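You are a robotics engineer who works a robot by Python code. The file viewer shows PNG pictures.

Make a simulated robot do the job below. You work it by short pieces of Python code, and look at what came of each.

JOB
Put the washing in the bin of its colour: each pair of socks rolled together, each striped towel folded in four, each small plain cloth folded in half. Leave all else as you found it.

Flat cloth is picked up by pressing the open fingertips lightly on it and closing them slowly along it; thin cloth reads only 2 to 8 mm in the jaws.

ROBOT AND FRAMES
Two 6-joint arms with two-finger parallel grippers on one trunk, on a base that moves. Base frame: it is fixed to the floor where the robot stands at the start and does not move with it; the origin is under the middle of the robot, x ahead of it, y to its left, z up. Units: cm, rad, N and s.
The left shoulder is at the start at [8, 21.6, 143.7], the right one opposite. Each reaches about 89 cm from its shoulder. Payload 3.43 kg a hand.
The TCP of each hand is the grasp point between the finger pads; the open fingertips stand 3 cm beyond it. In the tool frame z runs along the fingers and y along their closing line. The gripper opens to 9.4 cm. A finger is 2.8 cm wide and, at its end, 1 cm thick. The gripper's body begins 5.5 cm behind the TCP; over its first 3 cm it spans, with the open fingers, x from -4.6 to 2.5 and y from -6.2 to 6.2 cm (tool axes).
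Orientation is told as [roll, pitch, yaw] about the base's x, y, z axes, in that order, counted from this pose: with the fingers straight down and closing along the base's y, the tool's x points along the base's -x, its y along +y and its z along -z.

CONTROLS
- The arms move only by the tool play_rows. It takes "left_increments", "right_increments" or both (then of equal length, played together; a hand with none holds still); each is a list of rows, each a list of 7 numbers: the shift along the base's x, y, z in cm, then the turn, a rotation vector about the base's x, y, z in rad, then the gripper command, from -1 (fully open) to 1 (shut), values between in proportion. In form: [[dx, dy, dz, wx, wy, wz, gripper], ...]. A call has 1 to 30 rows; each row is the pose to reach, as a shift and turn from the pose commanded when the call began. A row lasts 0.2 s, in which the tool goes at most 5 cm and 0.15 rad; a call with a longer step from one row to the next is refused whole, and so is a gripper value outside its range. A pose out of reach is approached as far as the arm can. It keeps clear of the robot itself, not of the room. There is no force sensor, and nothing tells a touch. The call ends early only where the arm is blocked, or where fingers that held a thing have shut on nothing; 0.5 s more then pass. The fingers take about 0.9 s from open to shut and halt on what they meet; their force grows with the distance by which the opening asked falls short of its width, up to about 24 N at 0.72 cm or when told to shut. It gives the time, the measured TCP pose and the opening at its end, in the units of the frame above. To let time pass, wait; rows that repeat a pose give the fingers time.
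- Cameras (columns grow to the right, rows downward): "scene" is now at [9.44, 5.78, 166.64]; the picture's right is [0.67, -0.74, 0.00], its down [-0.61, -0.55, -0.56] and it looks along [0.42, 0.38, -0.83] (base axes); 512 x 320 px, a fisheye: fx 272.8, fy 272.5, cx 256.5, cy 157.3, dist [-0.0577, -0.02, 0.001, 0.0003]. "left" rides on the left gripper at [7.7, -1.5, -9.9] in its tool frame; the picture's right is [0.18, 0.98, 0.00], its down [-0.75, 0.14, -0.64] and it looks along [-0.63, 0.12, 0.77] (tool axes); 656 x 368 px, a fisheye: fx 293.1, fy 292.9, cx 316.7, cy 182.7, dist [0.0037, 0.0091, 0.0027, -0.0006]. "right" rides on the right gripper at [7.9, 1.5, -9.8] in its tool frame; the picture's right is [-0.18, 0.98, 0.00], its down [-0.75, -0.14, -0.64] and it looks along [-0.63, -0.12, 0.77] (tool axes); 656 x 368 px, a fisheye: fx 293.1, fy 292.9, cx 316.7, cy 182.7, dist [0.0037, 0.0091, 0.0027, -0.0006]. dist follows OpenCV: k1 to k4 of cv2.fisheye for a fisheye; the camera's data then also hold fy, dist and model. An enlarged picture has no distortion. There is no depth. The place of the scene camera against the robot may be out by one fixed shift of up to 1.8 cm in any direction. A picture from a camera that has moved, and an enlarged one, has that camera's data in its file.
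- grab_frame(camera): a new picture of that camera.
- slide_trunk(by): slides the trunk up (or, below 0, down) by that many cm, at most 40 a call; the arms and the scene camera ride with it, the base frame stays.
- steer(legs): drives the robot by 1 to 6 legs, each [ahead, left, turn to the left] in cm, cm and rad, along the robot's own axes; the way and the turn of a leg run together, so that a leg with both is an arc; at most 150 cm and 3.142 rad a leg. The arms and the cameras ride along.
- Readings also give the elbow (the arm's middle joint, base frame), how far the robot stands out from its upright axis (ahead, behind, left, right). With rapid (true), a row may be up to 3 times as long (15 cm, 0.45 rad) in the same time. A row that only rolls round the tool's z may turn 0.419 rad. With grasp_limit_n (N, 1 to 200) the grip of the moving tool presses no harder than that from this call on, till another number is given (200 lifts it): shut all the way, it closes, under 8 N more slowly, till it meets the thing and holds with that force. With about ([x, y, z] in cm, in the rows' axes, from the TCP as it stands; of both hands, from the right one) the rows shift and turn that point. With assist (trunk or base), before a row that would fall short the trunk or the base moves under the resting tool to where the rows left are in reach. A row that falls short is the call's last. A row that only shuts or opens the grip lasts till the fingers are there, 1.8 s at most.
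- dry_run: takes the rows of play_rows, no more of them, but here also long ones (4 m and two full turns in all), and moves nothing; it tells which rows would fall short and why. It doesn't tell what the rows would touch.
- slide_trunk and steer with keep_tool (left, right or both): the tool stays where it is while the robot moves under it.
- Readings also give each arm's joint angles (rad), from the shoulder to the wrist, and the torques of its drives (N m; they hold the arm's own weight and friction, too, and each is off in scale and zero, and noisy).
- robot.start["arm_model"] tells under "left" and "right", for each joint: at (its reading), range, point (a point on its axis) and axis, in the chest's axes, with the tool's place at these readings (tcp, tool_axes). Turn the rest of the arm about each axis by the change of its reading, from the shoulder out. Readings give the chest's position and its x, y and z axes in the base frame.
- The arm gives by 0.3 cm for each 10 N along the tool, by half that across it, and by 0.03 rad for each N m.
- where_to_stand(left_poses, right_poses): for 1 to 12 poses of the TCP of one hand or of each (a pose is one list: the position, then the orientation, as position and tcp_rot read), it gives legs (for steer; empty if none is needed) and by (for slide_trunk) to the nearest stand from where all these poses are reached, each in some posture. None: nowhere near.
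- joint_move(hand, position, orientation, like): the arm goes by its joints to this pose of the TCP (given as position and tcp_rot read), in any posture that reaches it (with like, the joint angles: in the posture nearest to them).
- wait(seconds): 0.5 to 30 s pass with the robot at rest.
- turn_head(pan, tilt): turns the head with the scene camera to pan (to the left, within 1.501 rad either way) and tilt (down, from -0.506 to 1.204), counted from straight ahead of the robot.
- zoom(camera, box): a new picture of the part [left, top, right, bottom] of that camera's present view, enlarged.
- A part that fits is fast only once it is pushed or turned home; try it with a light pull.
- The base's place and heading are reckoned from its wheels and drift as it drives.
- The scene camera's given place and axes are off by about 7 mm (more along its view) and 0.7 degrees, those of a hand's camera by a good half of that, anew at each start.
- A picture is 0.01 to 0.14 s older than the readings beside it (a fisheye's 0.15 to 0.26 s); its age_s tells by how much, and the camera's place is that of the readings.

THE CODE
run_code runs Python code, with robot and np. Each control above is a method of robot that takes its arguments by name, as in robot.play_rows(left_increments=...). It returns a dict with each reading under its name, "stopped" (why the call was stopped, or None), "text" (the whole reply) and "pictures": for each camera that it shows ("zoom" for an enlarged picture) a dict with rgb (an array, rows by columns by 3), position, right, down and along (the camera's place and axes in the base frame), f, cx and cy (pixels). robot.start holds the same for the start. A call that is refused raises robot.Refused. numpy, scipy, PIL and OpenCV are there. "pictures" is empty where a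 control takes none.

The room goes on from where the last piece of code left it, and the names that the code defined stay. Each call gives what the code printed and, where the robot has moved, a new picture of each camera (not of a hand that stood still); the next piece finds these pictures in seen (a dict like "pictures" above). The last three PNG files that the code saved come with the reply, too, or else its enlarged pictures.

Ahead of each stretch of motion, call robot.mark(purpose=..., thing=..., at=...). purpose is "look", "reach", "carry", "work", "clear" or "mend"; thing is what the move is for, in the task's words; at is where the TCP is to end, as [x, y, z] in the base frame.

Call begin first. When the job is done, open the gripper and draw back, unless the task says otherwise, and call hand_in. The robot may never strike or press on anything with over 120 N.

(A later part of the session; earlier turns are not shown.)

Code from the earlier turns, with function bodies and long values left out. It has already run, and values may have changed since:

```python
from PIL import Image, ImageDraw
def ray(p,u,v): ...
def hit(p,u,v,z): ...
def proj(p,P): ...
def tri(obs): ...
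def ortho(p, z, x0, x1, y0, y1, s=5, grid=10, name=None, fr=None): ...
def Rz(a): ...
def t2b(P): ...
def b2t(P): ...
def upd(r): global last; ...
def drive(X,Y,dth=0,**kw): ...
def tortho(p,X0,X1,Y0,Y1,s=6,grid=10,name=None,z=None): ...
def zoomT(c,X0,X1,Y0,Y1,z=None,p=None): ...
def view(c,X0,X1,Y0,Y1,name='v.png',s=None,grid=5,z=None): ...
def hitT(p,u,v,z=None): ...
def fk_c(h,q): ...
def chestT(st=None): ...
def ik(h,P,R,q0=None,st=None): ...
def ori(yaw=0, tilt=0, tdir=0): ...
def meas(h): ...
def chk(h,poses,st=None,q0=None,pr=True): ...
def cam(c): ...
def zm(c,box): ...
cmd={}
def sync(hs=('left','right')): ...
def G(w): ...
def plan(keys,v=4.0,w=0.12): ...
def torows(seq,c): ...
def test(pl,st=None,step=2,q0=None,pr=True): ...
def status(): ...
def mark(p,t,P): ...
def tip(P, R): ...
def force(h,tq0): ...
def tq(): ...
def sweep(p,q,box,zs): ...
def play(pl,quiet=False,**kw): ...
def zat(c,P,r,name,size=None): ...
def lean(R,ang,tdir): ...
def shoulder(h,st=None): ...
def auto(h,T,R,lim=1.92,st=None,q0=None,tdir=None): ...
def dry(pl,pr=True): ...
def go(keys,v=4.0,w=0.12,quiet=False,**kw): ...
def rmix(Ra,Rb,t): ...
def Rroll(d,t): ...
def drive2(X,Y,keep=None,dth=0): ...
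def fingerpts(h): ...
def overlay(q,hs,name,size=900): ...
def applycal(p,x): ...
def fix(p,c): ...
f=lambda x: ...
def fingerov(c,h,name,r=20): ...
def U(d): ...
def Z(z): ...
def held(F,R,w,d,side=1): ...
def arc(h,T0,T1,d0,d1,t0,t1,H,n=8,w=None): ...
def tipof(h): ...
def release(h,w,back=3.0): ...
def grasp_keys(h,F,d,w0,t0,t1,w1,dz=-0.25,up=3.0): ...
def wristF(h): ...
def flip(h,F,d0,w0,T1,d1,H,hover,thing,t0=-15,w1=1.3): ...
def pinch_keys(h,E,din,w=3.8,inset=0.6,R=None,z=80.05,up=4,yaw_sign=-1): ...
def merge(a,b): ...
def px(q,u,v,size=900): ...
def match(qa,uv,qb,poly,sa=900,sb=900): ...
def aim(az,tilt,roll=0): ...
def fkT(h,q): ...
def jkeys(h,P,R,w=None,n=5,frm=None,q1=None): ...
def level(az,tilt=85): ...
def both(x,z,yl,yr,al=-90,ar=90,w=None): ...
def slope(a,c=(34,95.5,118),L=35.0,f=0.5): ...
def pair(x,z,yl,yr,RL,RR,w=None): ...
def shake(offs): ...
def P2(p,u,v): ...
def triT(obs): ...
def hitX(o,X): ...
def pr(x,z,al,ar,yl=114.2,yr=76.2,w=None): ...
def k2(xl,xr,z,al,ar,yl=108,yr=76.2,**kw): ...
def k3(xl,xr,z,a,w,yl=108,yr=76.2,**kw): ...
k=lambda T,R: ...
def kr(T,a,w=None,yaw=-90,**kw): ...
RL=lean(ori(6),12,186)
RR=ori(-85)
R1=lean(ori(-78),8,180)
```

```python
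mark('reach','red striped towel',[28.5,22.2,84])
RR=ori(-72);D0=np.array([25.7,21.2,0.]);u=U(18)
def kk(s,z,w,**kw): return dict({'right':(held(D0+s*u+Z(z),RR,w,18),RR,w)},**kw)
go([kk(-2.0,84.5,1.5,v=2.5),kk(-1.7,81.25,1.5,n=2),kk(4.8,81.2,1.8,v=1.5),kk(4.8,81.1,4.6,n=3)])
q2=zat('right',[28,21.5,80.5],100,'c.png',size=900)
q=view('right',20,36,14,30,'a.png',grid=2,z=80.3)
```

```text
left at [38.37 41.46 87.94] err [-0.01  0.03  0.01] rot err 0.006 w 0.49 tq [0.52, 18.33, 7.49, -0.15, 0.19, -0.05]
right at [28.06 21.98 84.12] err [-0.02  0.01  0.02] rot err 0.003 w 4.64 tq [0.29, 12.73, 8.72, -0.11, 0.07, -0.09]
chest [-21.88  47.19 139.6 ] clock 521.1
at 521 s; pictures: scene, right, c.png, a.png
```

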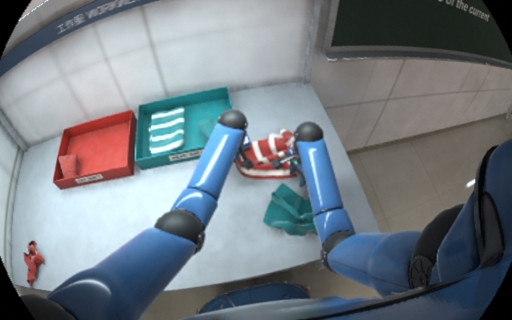

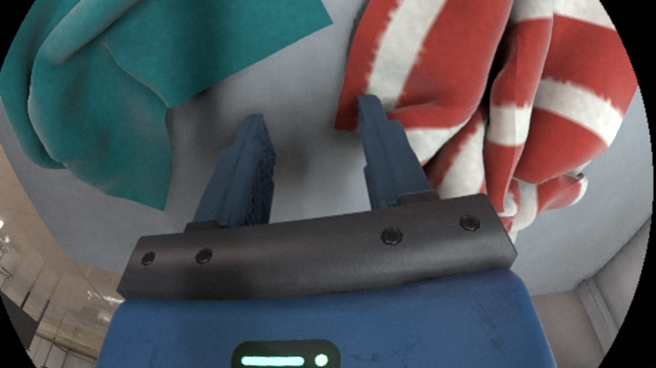

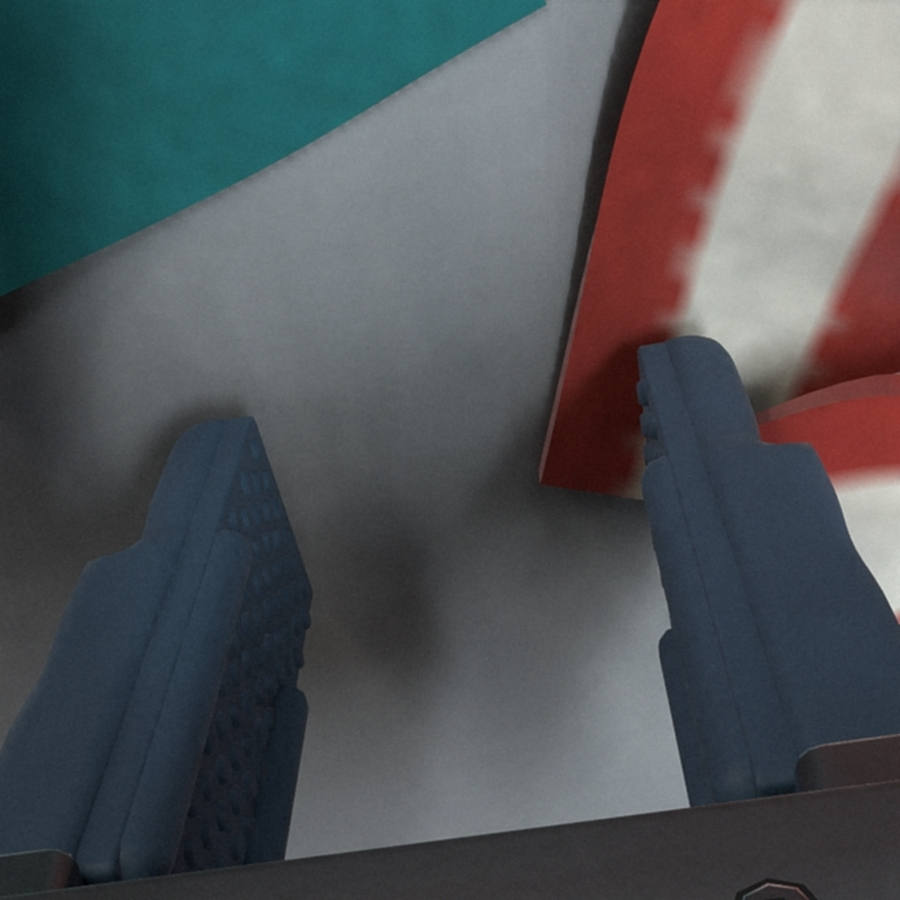

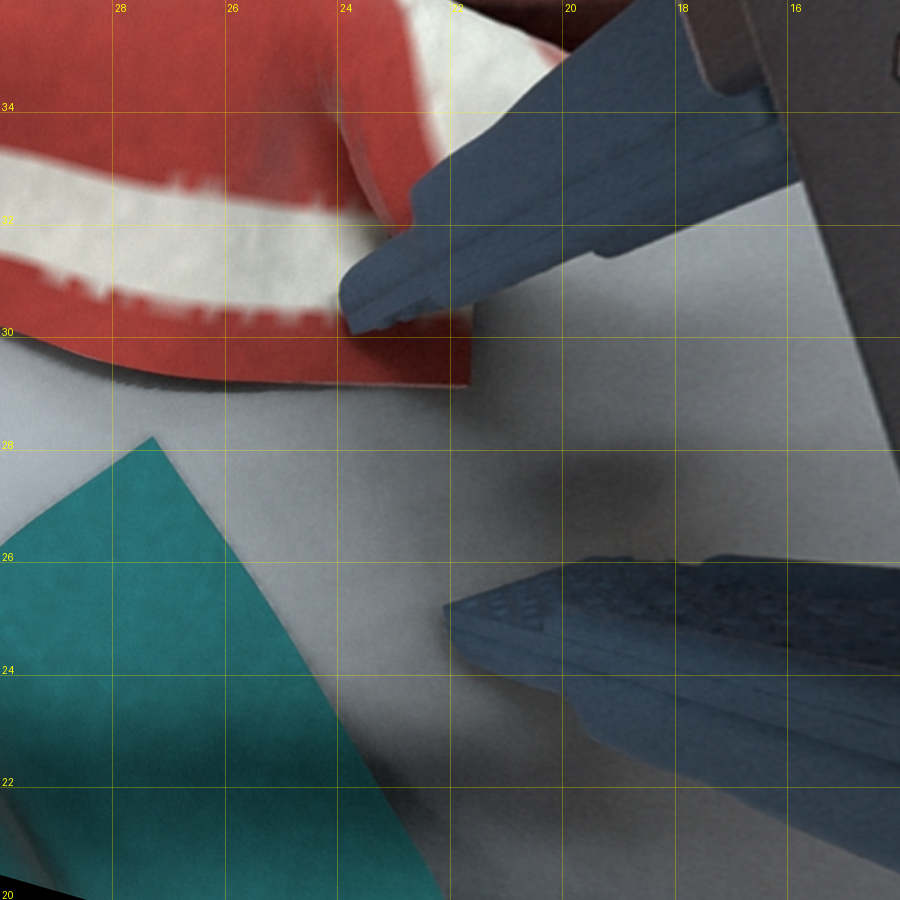

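```python
mark('reach','red striped towel',[31,25.8,83])
RR=ori(-22)
ks=pinch_keys('right',(29.3,21.7),68,w=4.8,inset=-0.1,R=RR,z=80.05,up=2.3)
P0=cmd['right'][0]
go([{'right':(P0+np.array([-0.3,0,1.5]),lean(ori(-62),0,0),4.8),'n':1}]+ks)
q2=zat('right',tipof('right'),120,'c.png',size=800)
q=view('scene',15,55,5,55,'b.png')
```

```text
left at [38.25 41.48 88.03] err [-0.13  0.05  0.1 ] rot err 0.004 w 0.49 tq [0.5, 18.32, 7.4, -0.14, 0.16, -0.03]
right at [30.99 25.53 83.76] err [ 0.08 -0.16  0.71] rot err 0.016 w 0.84 tq [-1.77, 7.31, 2.31, 0.9, 0.04, -0.1]
chest [-22.08  47.22 139.6 ] clock 525.4
at 525 s; pictures: scene, right, c.png, b.png
```

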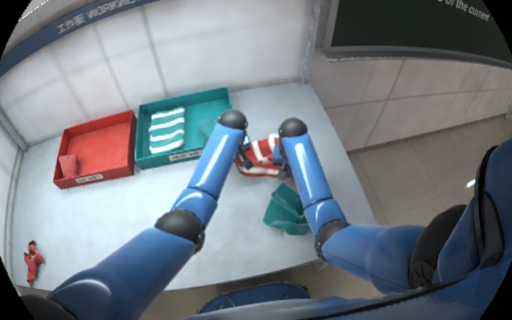

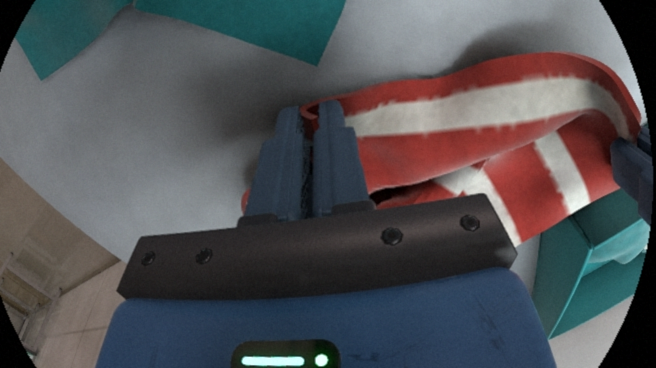

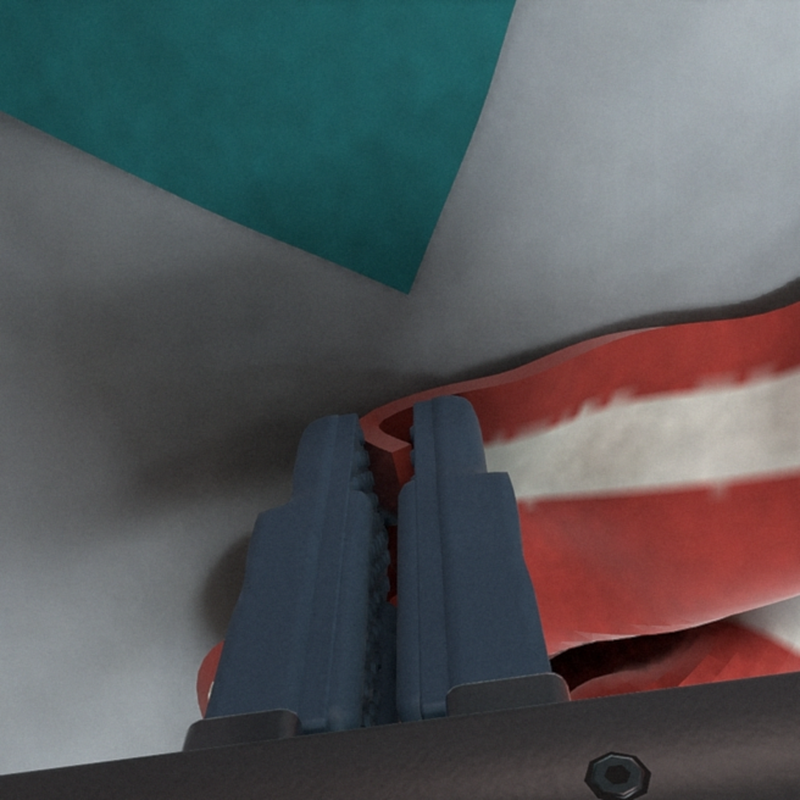

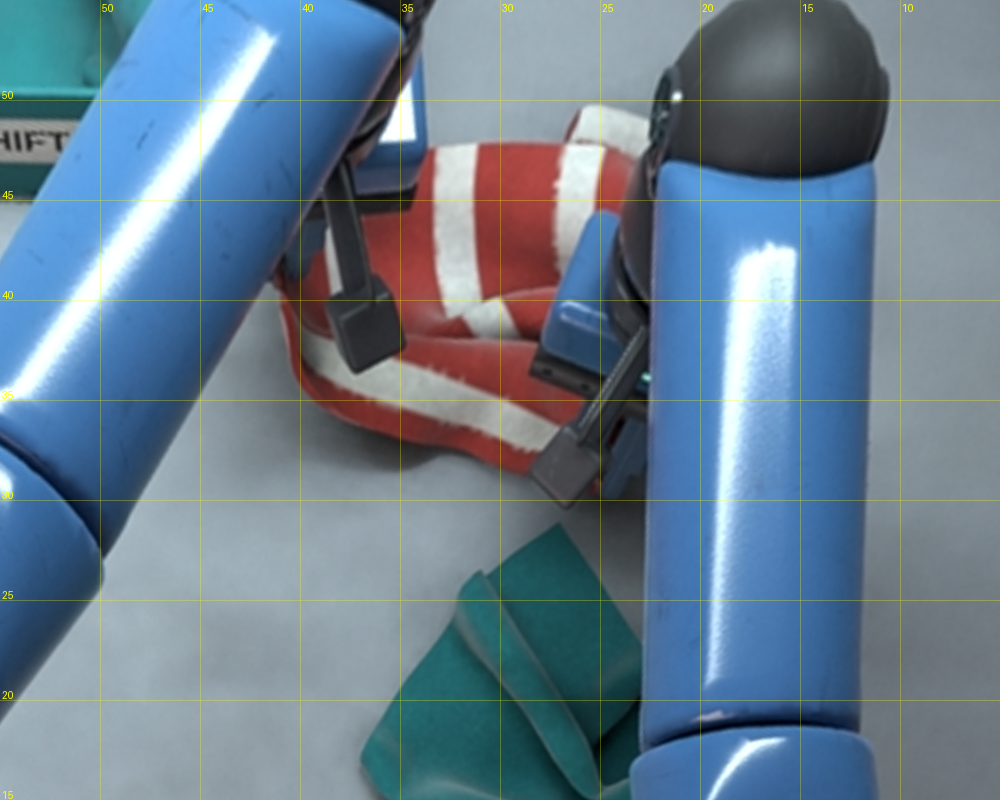

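```python
mark('work','red striped towel',[36,30,108])
def k4(xl,yl,xr,yr,z,al,ar,yawl=45,yawr=-22,w=None,zr=None,**kw):
    RL=lean(ori(yawl),al,180);RR=lean(ori(yawr),ar,180)
    return dict({'left':(tip([xl,yl,z],RL),RL,w),'right':(tip([xr,yr,z if zr is None else zr],RR),RR,w)},**kw)
go([k4(38.5,42,32,24,88,12,4,yawl=14,zr=85,v=2),k4(37,41,36,20.3,96,16,14,yawl=36,v=2.5),k4(37,41,37,20.2,106,30,30,v=2.5)])
qs=zat('scene',[38,30,94],70,'a.png',size=900)
Image.fromarray(cam('right')['rgb']).resize((1312,736),Image.LANCZOS).save('b.png')
Image.fromarray(cam('left')['rgb']).resize((1312,736),Image.LANCZOS).save('c.png')
```

```text
left at [ 35.44  41.01 108.6 ] err [-0.06  0.01  0.  ] rot err 0.006 w 0.49 tq [0.41, 16.69, 6.63, -0.36, 0.7, 0.01]
right at [ 35.45  20.2  108.63] err [-0.05 -0.    0.03] rot err 0.007 w 0.39 tq [-0.29, 14.24, 7.61, -0.12, 0.74, 0.01]
chest [-21.9  47.2 139.6] clock 528.3
at 529 s; pictures: scene, right, left, a.png, b.png, c.png
```

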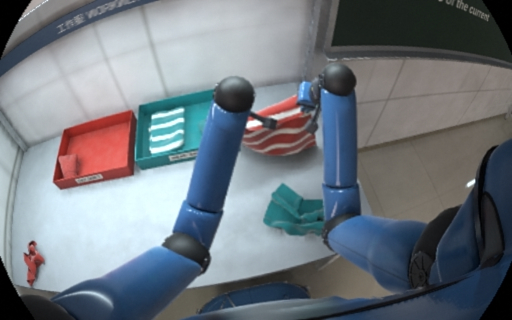

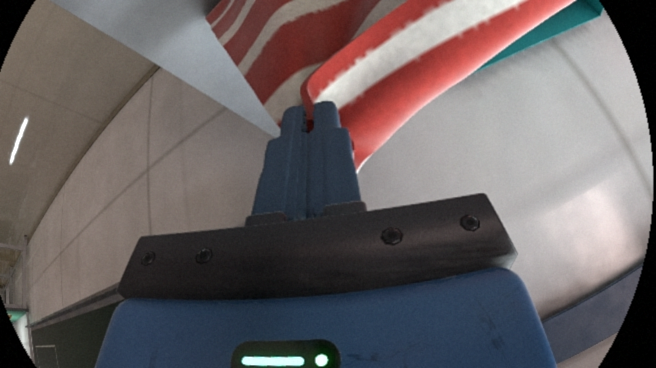

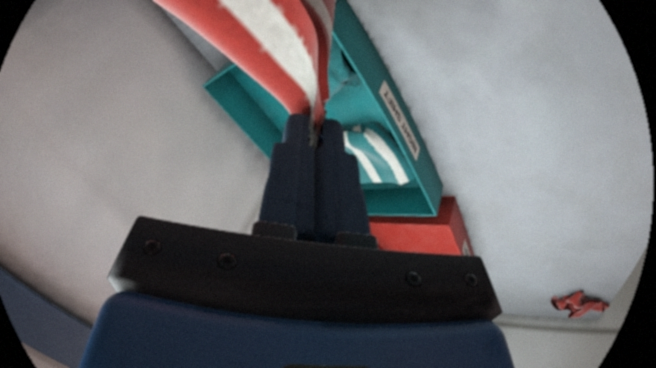

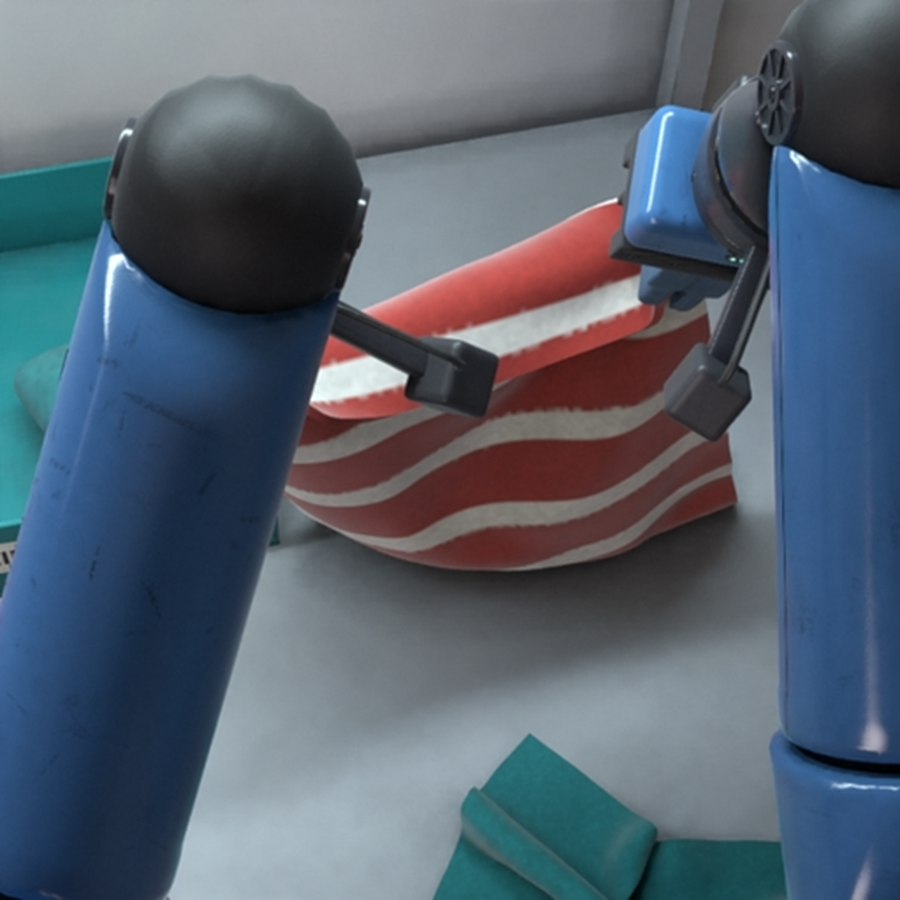

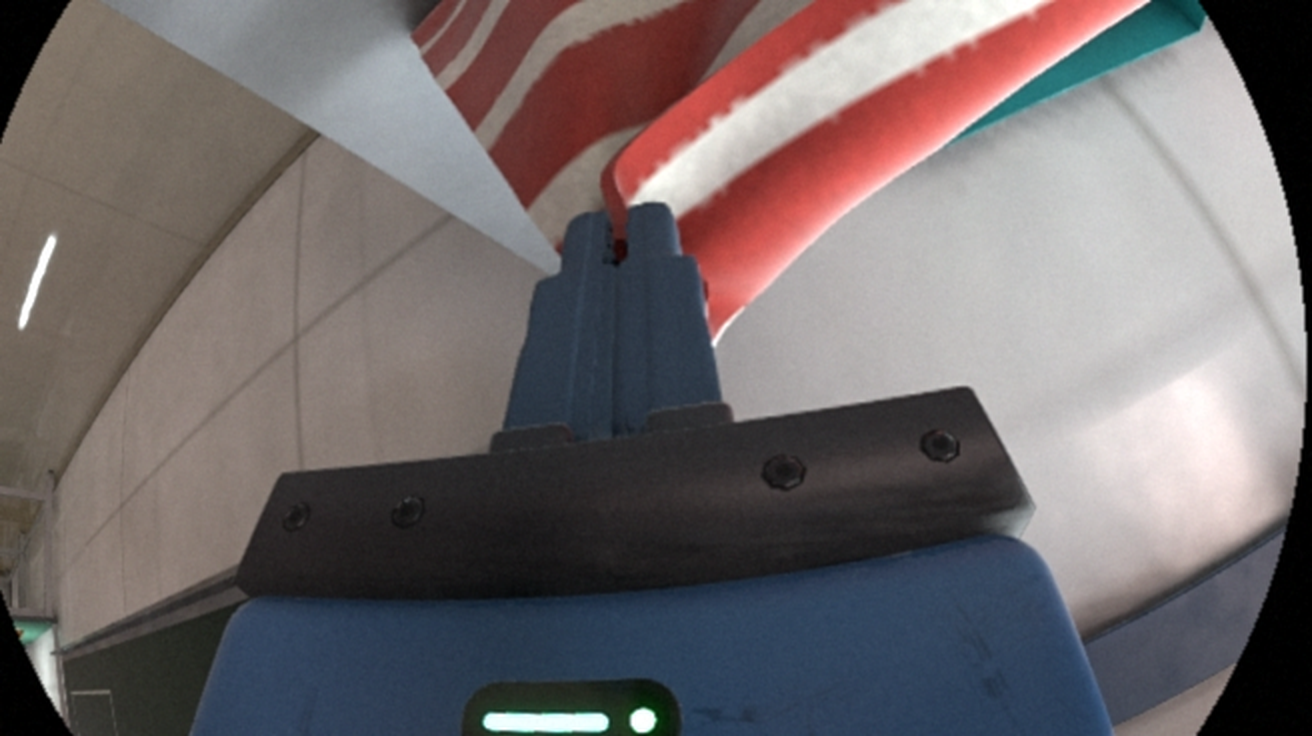

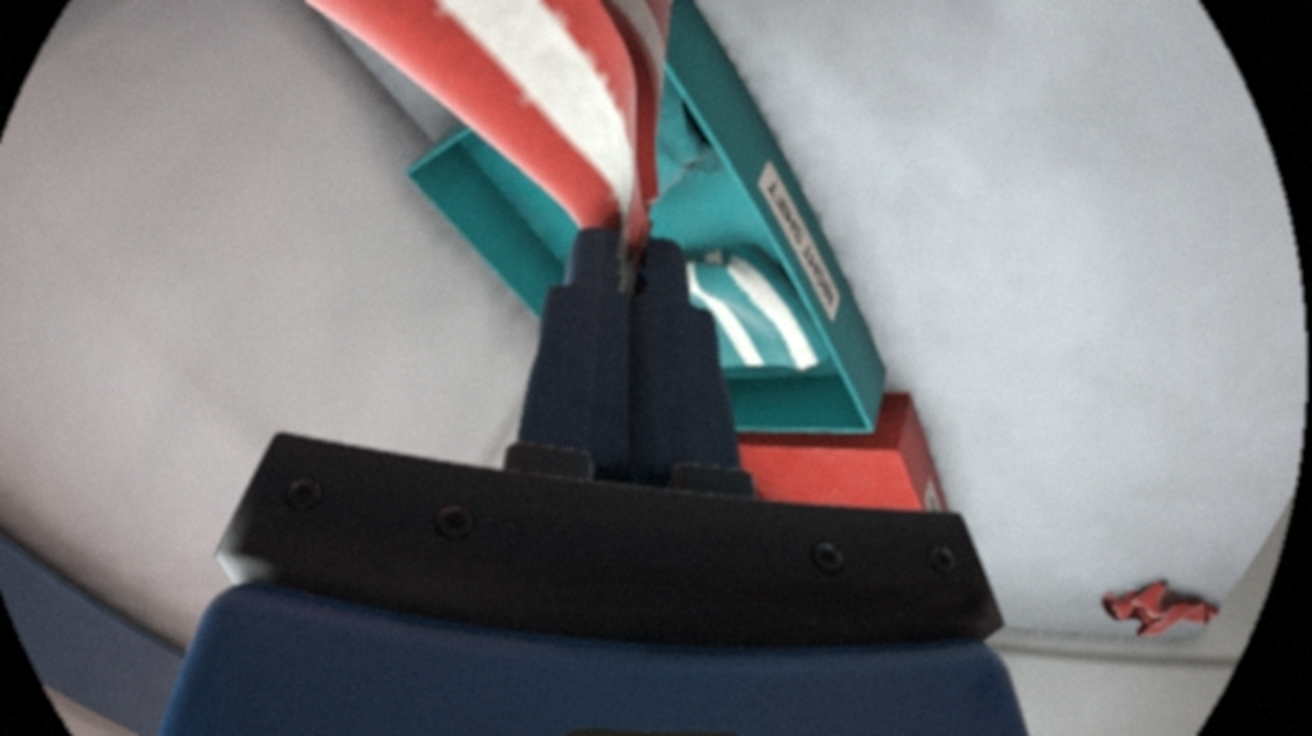

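```python
mark('carry','red striped towel',[26,74,124])
upd(robot.slide_trunk(by=10.5));sync()
go([k4(32,46,32,24.3,121,42,42,v=2.5),k4(29,58.3,29,36,122,48,48,v=2.5)])
drive2(-24,74)
upd(robot.turn_head(pan=0,tilt=1.0))
print(tipof('left'),tipof('right'))
qs=zat('scene',[30,74,102],80,'a.png',size=900)
```

```text
left at [ 26.69  58.46 124.08] err [-0.08  0.16  0.07] rot err 0.004 w 0.49 tq [1.22, 7.94, 6.31, -0.43, 0.99, -0.04]
right at [ 26.72  36.13 124.13] err [-0.05  0.13  0.12] rot err 0.007 w 0.39 tq [0.84, 9.28, 7.57, -0.64, 1.14, -0.04]
chest [-21.87  47.27 150.07] clock 534.3
left at [ 24.53  85.31 124.14] err [0. 0. 0.] rot err 0.000 w 0.49 tq [1.06, 8.31, 6.16, -0.42, 0.93, -0.03]
right at [ 24.36  62.99 124.13] err [0. 0. 0.] rot err 0.000 w 0.39 tq [0.59, 9.04, 7.41, -0.75, 1.18, -0.02]
chest [-24.11  74.4  150.07] clock 538.1
[ 26.77  85.3  122.14] [ 26.58  62.99 122.11]
at 540 s; pictures: scene, right, left, a.png
```

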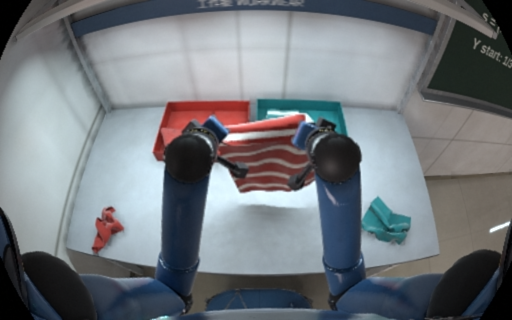

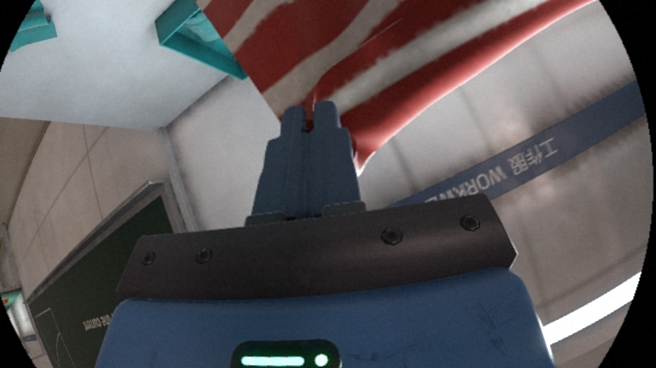

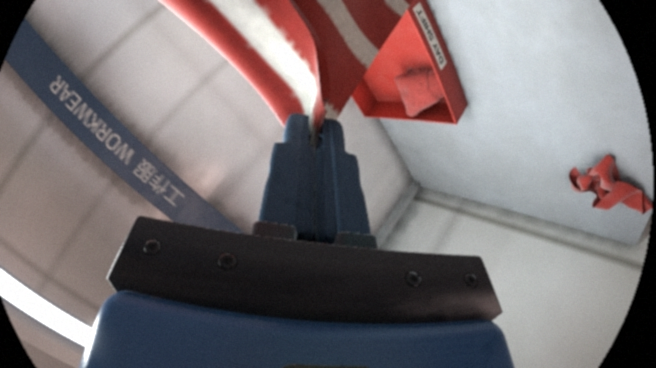

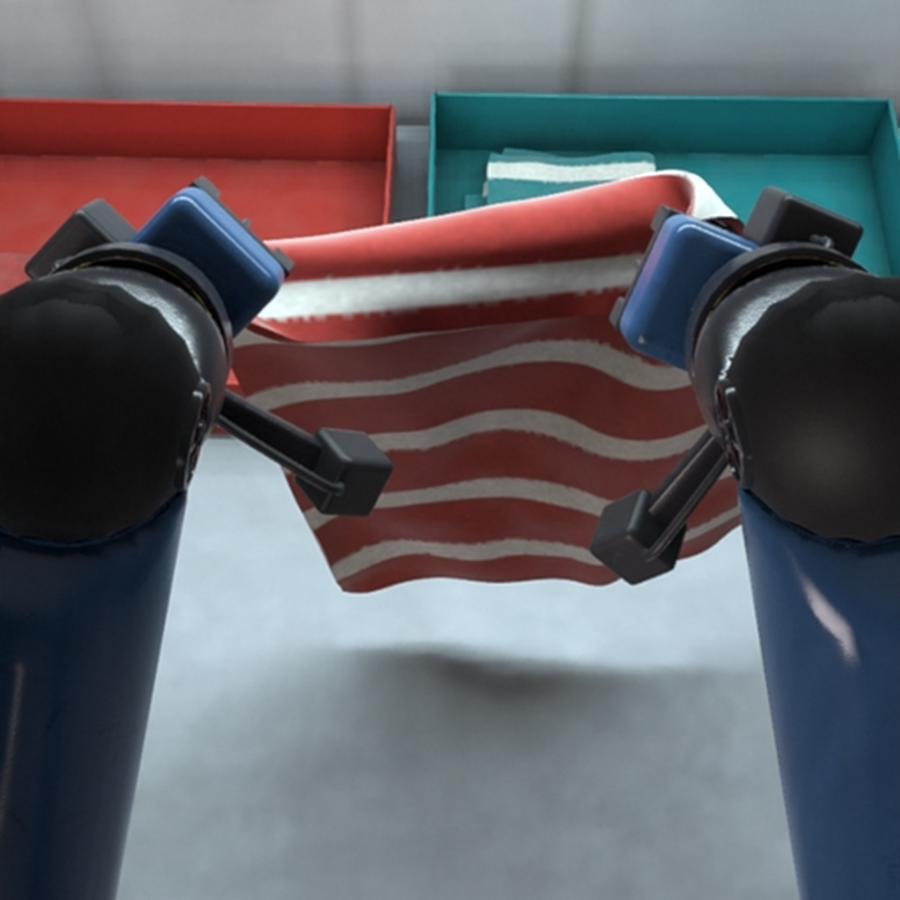

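```python
print('shadow',np.round(hitT(*px(qs,470,655)),1),np.round(hitT(*px(qs,350,655)),1),np.round(hitT(*px(qs,700,672)),1))
for X in (27,29,31,33): print(X,[hitX(px(qs,*uv),X) for uv in [(343,592),(470,580),(600,585),(740,525),(420,548),(450,488),(480,418),(480,360)]])
pR=cam('right');pL=cam('left')
Image.fromarray(pR['rgb']).resize((1312,736),Image.LANCZOS).save('b.png')
Image.fromarray(pL['rgb']).resize((1312,736),Image.LANCZOS).save('c.png')
```

```text
shadow [26.3 72.4 80. ] [26.3 80.7 80. ] [25.  56.6 80. ]
27 [array([27. , 80.7, 88.8]), array([27. , 72.6, 90.5]), array([27. , 64.3, 89.7]), array([27. , 56.9, 97.9]), array([27. , 75.7, 95. ]), array([ 27. ,  73.9, 102.4]), array([ 27. ,  72.5, 109.8]), array([ 27. ,  72.6, 115.1])]
29 [array([29. , 81. , 84.5]), array([29. , 72.5, 86.3]), array([29. , 63.8, 85.5]), array([29. , 55.9, 94.1]), array([29. , 75.7, 91. ]), array([29. , 73.9, 98.8]), array([ 29. ,  72.3, 106.6]), array([ 29. ,  72.5, 112.2])]
31 [array([31. , 81.3, 80.2]), array([31. , 72.4, 82.1]), array([31. , 63.2, 81.3]), array([31. , 55. , 90.3]), array([31. , 75.8, 87.1]), array([31. , 73.9, 95.2]), array([ 31. ,  72.2, 103.4]), array([ 31. ,  72.4, 109.3])]
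33 [array([33. , 81.6, 76. ]), array([33. , 72.2, 78. ]), array([33. , 62.7, 77.1]), array([33. , 54.1, 86.4]), array([33. , 75.8, 83.1]), array([33. , 73.8, 91.7]), array([ 33. ,  72.1, 100.2]), array([ 33. ,  72.2, 106.3])]
at 540 s; pictures: b.png, c.png
```

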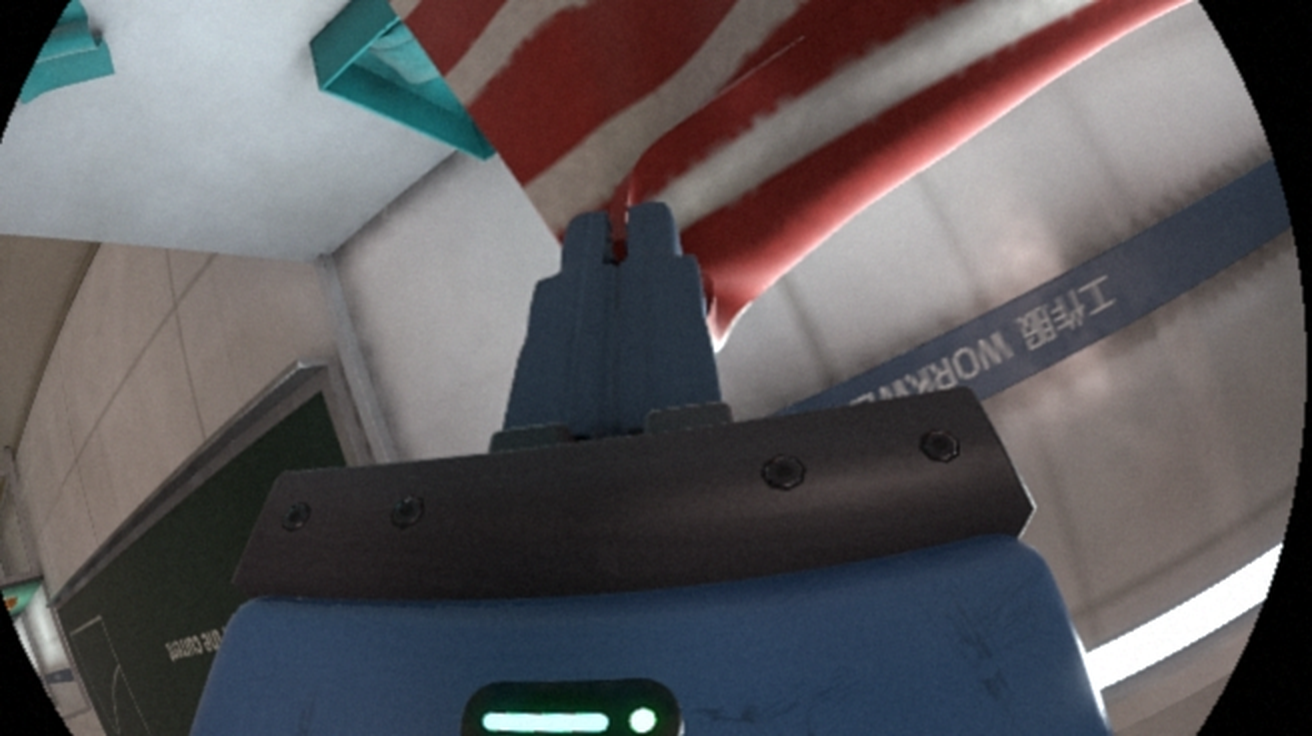

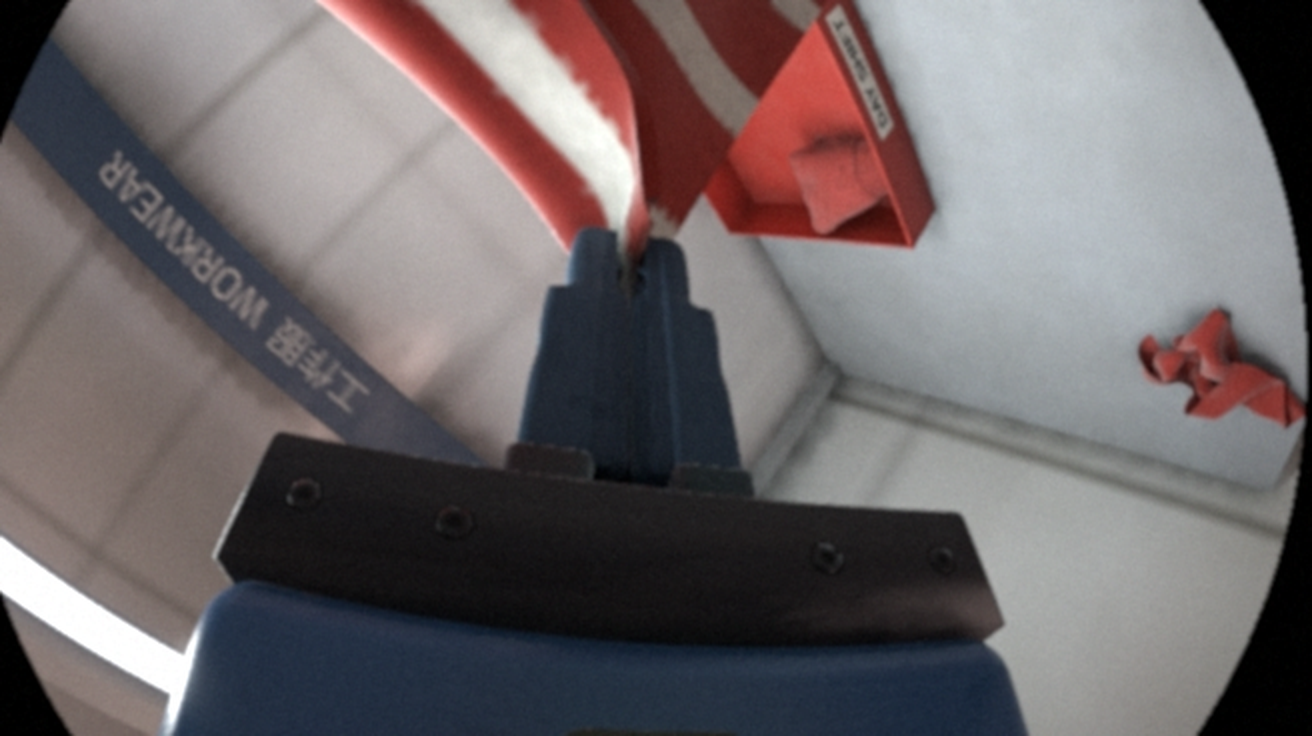

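```python
mark('work','red striped towel',[16,74,121])
drive2(-30.5,74)
for a in (24,28,32,36):
    k=k4(17,85.3,17,63,119,a,a)
    print(a,[ (np.round(ik(h,k[h][0],k[h][1])[0],2),round(ik(h,k[h][0],k[h][1])[1],2)) for h in('left','right')])
```

```text
left at [ 17.61  84.72 124.26] err [0. 0. 0.] rot err 0.000 w 0.49 tq [0.72, 8.19, 6.24, -0.52, 1.04, -0.02]
right at [ 17.47  62.4  124.24] err [0. 0. 0.] rot err 0.000 w 0.39 tq [0.53, 8.68, 7.7, -0.73, 1.32, 0.0]
chest [-31.07  73.74 150.07] clock 542.8
24 [(array([-0.31,  0.15,  0.  ,  2.34, -0.15, -2.01,  1.  ]), np.float64(3.1)), (array([-0.34,  0.15,  0.  ,  2.33, -0.16, -2.01,  0.62]), np.float64(3.09))]
28 [(array([-0.33,  0.14,  0.  ,  2.38, -0.17, -2.01,  1.  ]), np.float64(1.57)), (array([-0.36,  0.15,  0.  ,  2.37, -0.19, -2.01,  0.62]), np.float64(1.57))]
32 [(array([-0.35,  0.13,  0.  ,  2.41, -0.2 , -2.01,  1.  ]), np.float64(0.02)), (array([-0.37,  0.14,  0.  ,  2.4 , -0.21, -2.01,  0.61]), np.float64(0.03))]
36 [(array([-0.36,  0.08,  0.  ,  2.44, -0.22, -1.92,  1.01]), np.float64(0.0)), (array([-0.39,  0.09,  0.  ,  2.43, -0.24, -1.92,  0.62]), np.float64(0.0))]
at 543 s; pictures: scene, right, left
```

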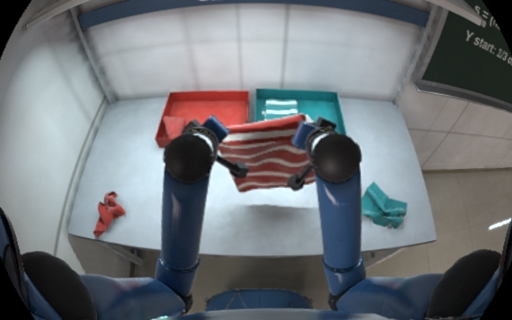

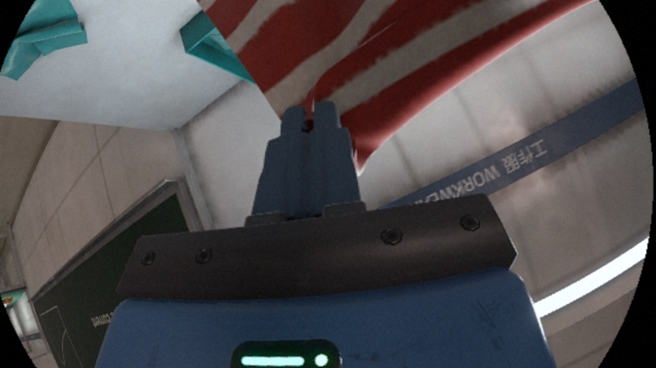

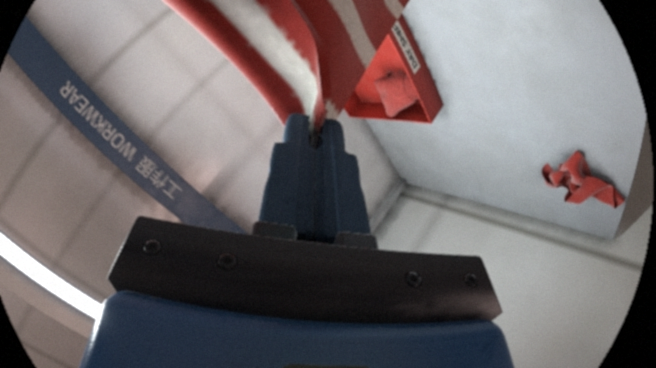

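```python
go([k4(14.5,85.5,14.5,62.6,118,32,30,zr=116,v=1.5)])
qs=zat('scene',[18,72,98],80,'a.png',size=900)
Image.fromarray(cam('right')['rgb']).resize((1312,736),Image.LANCZOS).save('b.png')
```

```text
left at [ 13.14  85.51 120.38] err [ 0.23  0.01 -0.16] rot err 0.002 w 0.49 tq [1.78, 8.02, 5.64, -0.81, 0.33, -0.05]
right at [ 13.2   62.72 118.46] err [ 0.2   0.12 -0.14] rot err 0.006 w 0.39 tq [1.9, 8.43, 7.32, -1.09, 0.41, 0.01]
chest [-30.72  73.76 150.07] clock 548.0
at 549 s; pictures: scene, right, left, a.png, b.png
```

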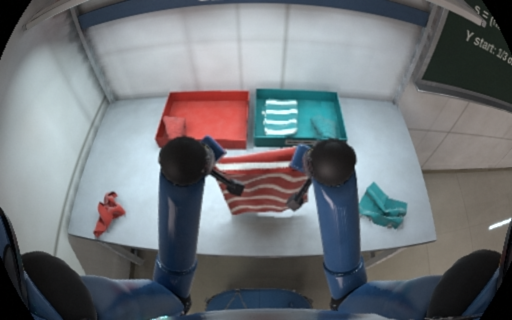

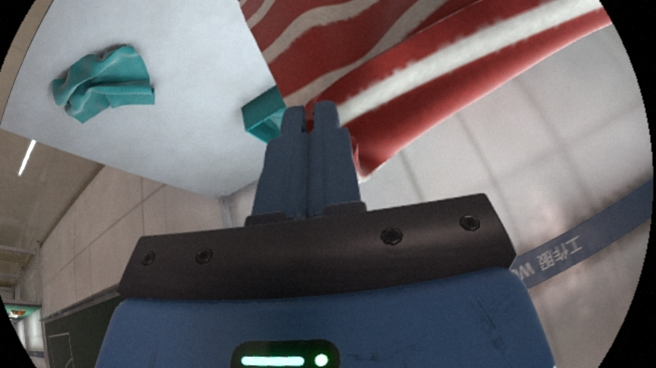

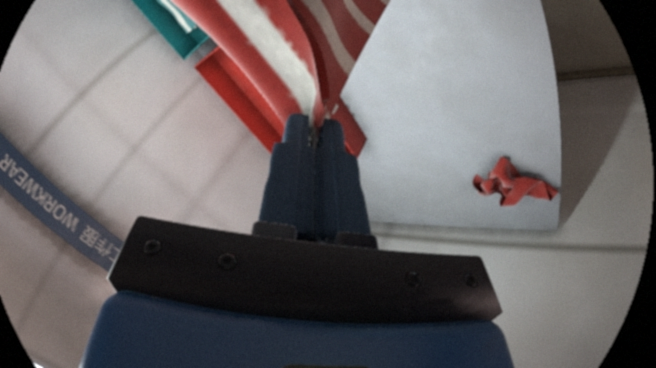

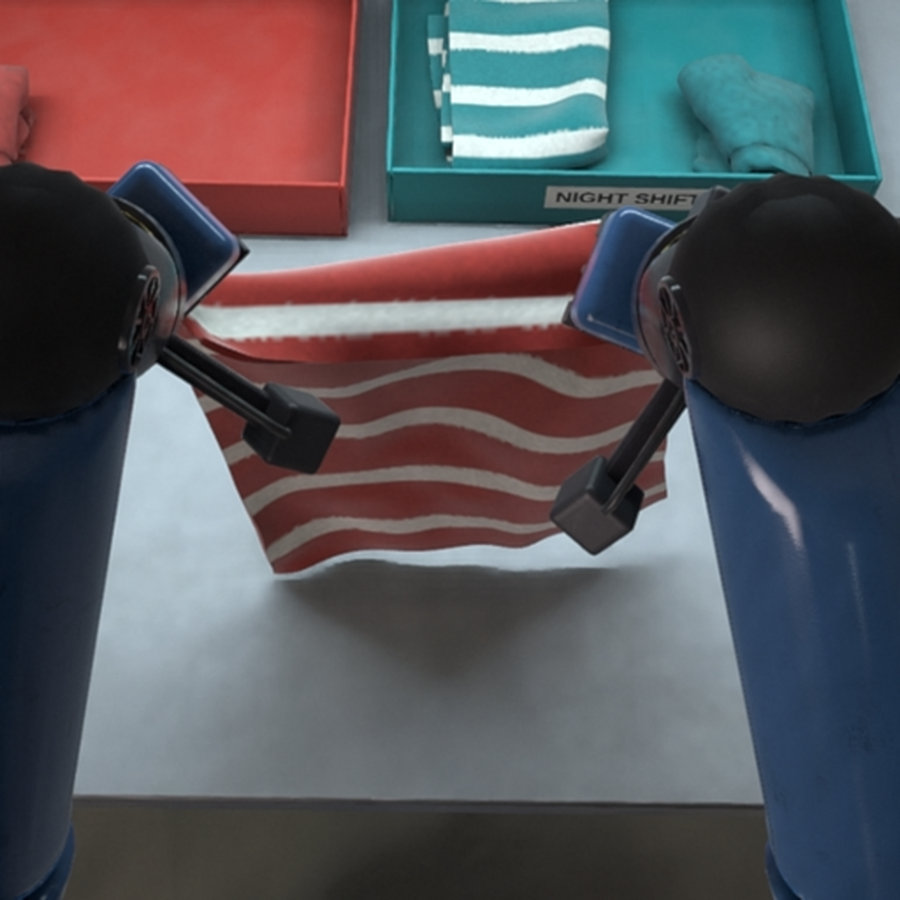

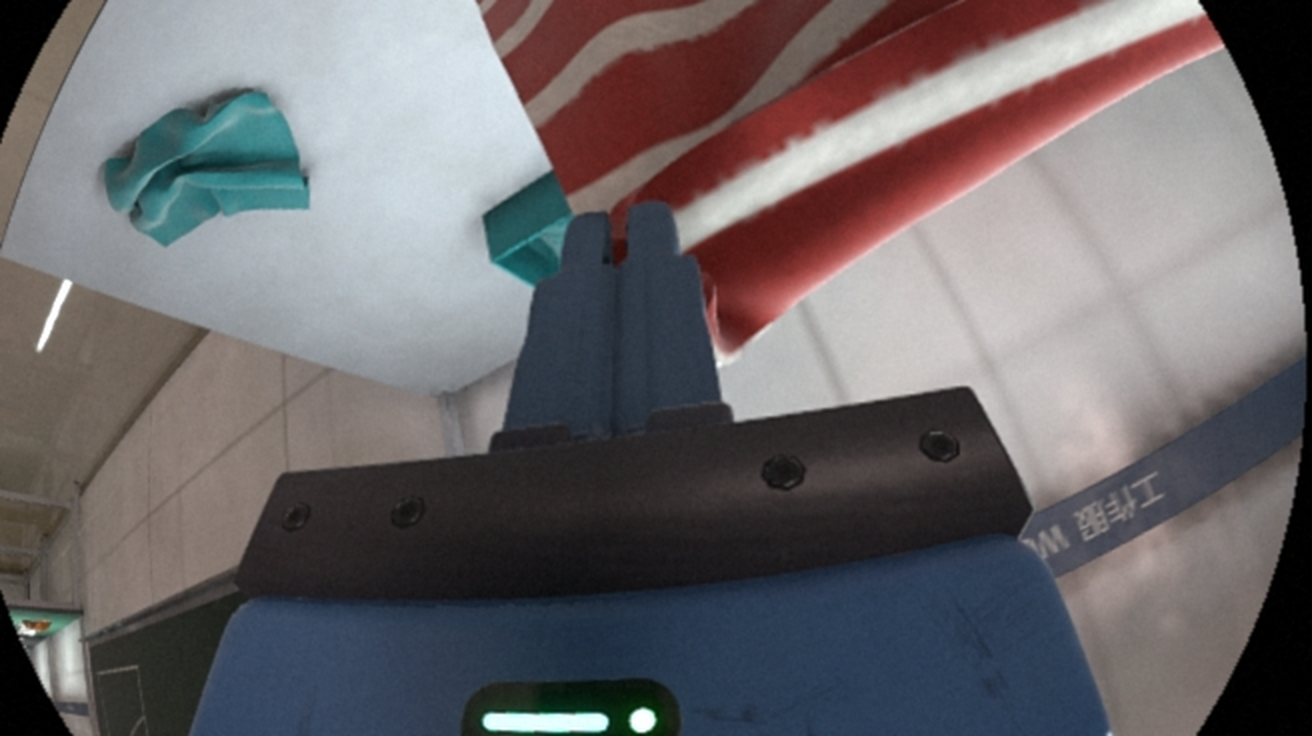

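```python
mark('work','red striped towel',[37,74,101])
go([k4(16,85.5,16,62.6,114.5,28,27,zr=112.5,v=1.5),k4(24,85.5,24,62.6,108,20,20,zr=106.5,v=2),k4(32,85.5,32,62.6,102,14,14,zr=101,v=2),k4(37,85.5,37,62.6,99,14,14,zr=98.5,v=2)])
qs=zat('scene',[28,72,88],60,'a.png',size=900)
q=view('scene',5,50,45,100,'b.png')
```

```text
left at [ 36.57  85.45 101.67] err [ 0.3  -0.05 -0.24] rot err 0.007 w 0.48 tq [2.05, 18.08, 7.38, -0.67, 0.13, -0.06]
right at [ 36.54  62.7  101.21] err [ 0.26  0.1  -0.2 ] rot err 0.003 w 0.39 tq [1.89, 18.74, 9.75, -1.02, 0.25, 0.0]
chest [-30.55  73.76 150.06] clock 552.9
at 554 s; pictures: scene, right, left, a.png, b.png
```

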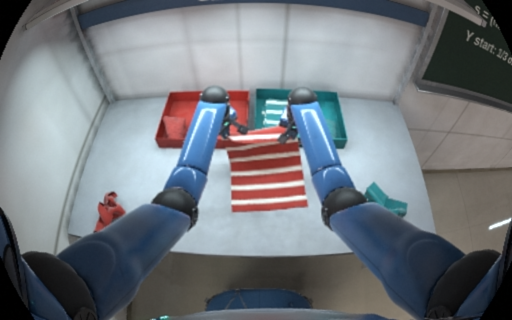

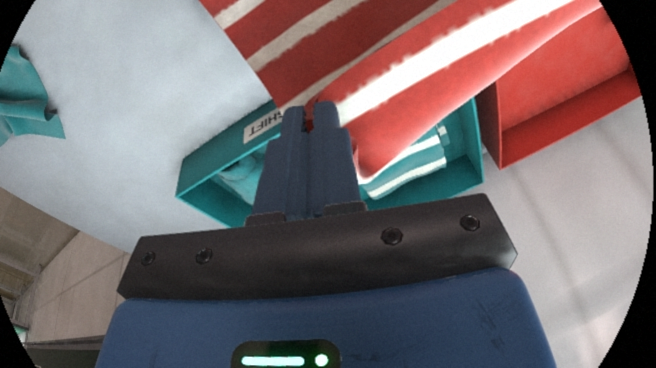

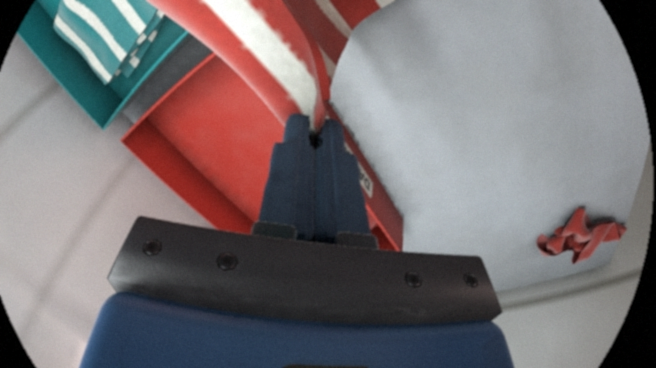

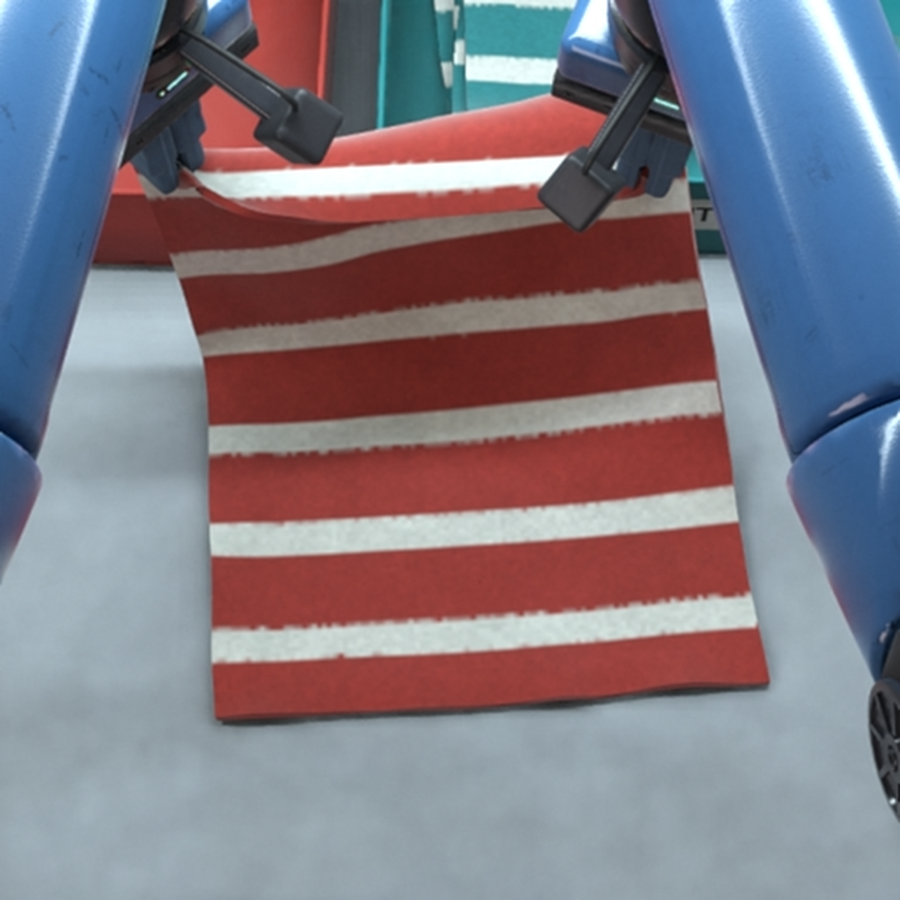

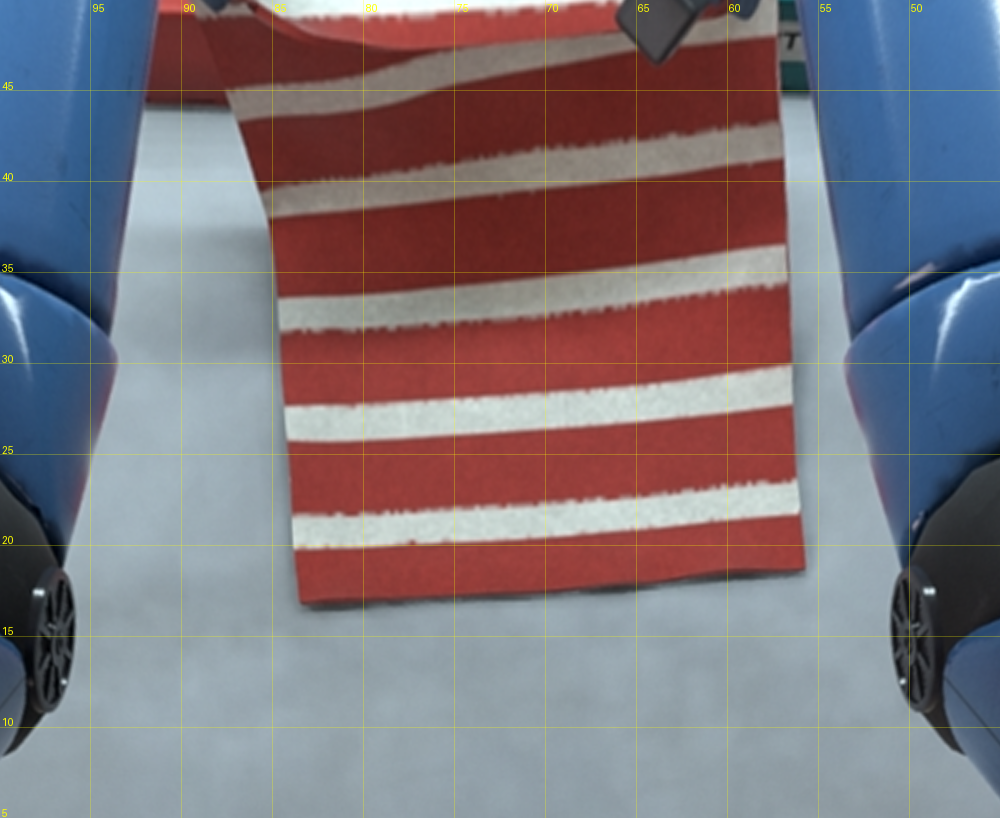

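```python
mark('work','red striped towel',[20,69,86])
go([k4(33,83.5,33.3,60.7,96.3,12,10,yawl=47,yawr=-20,v=2),k4(27,81.8,27.2,59,92,10,6,yawl=49,yawr=-18,v=2),k4(22.3,80.9,22.4,58.1,86.5,8,2,yawl=49,yawr=-18,v=2),k4(20.4,80.7,20.5,57.9,83,6,0,yawl=49,yawr=-18,v=1.5)])
q=view('scene',5,50,45,100,'a.png')
q1=zat('left',[19,81,81],130,'b.png',size=800)
q2=zat('right',[19,58,81],130,'c.png',size=800)
```

```text
left at [20.37 80.66 85.86] err [ 0.28 -0.04 -0.12] rot err 0.004 w 0.48 tq [1.26, 12.43, 7.08, -0.32, -0.18, -0.06]
right at [20.75 57.88 85.86] err [ 0.25 -0.02 -0.14] rot err 0.008 w 0.37 tq [0.33, 12.98, 8.75, -0.58, -0.23, 0.0]
chest [-30.71  73.74 150.07] clock 556.8
at 557 s; pictures: scene, right, left, a.png, b.png, c.png
```

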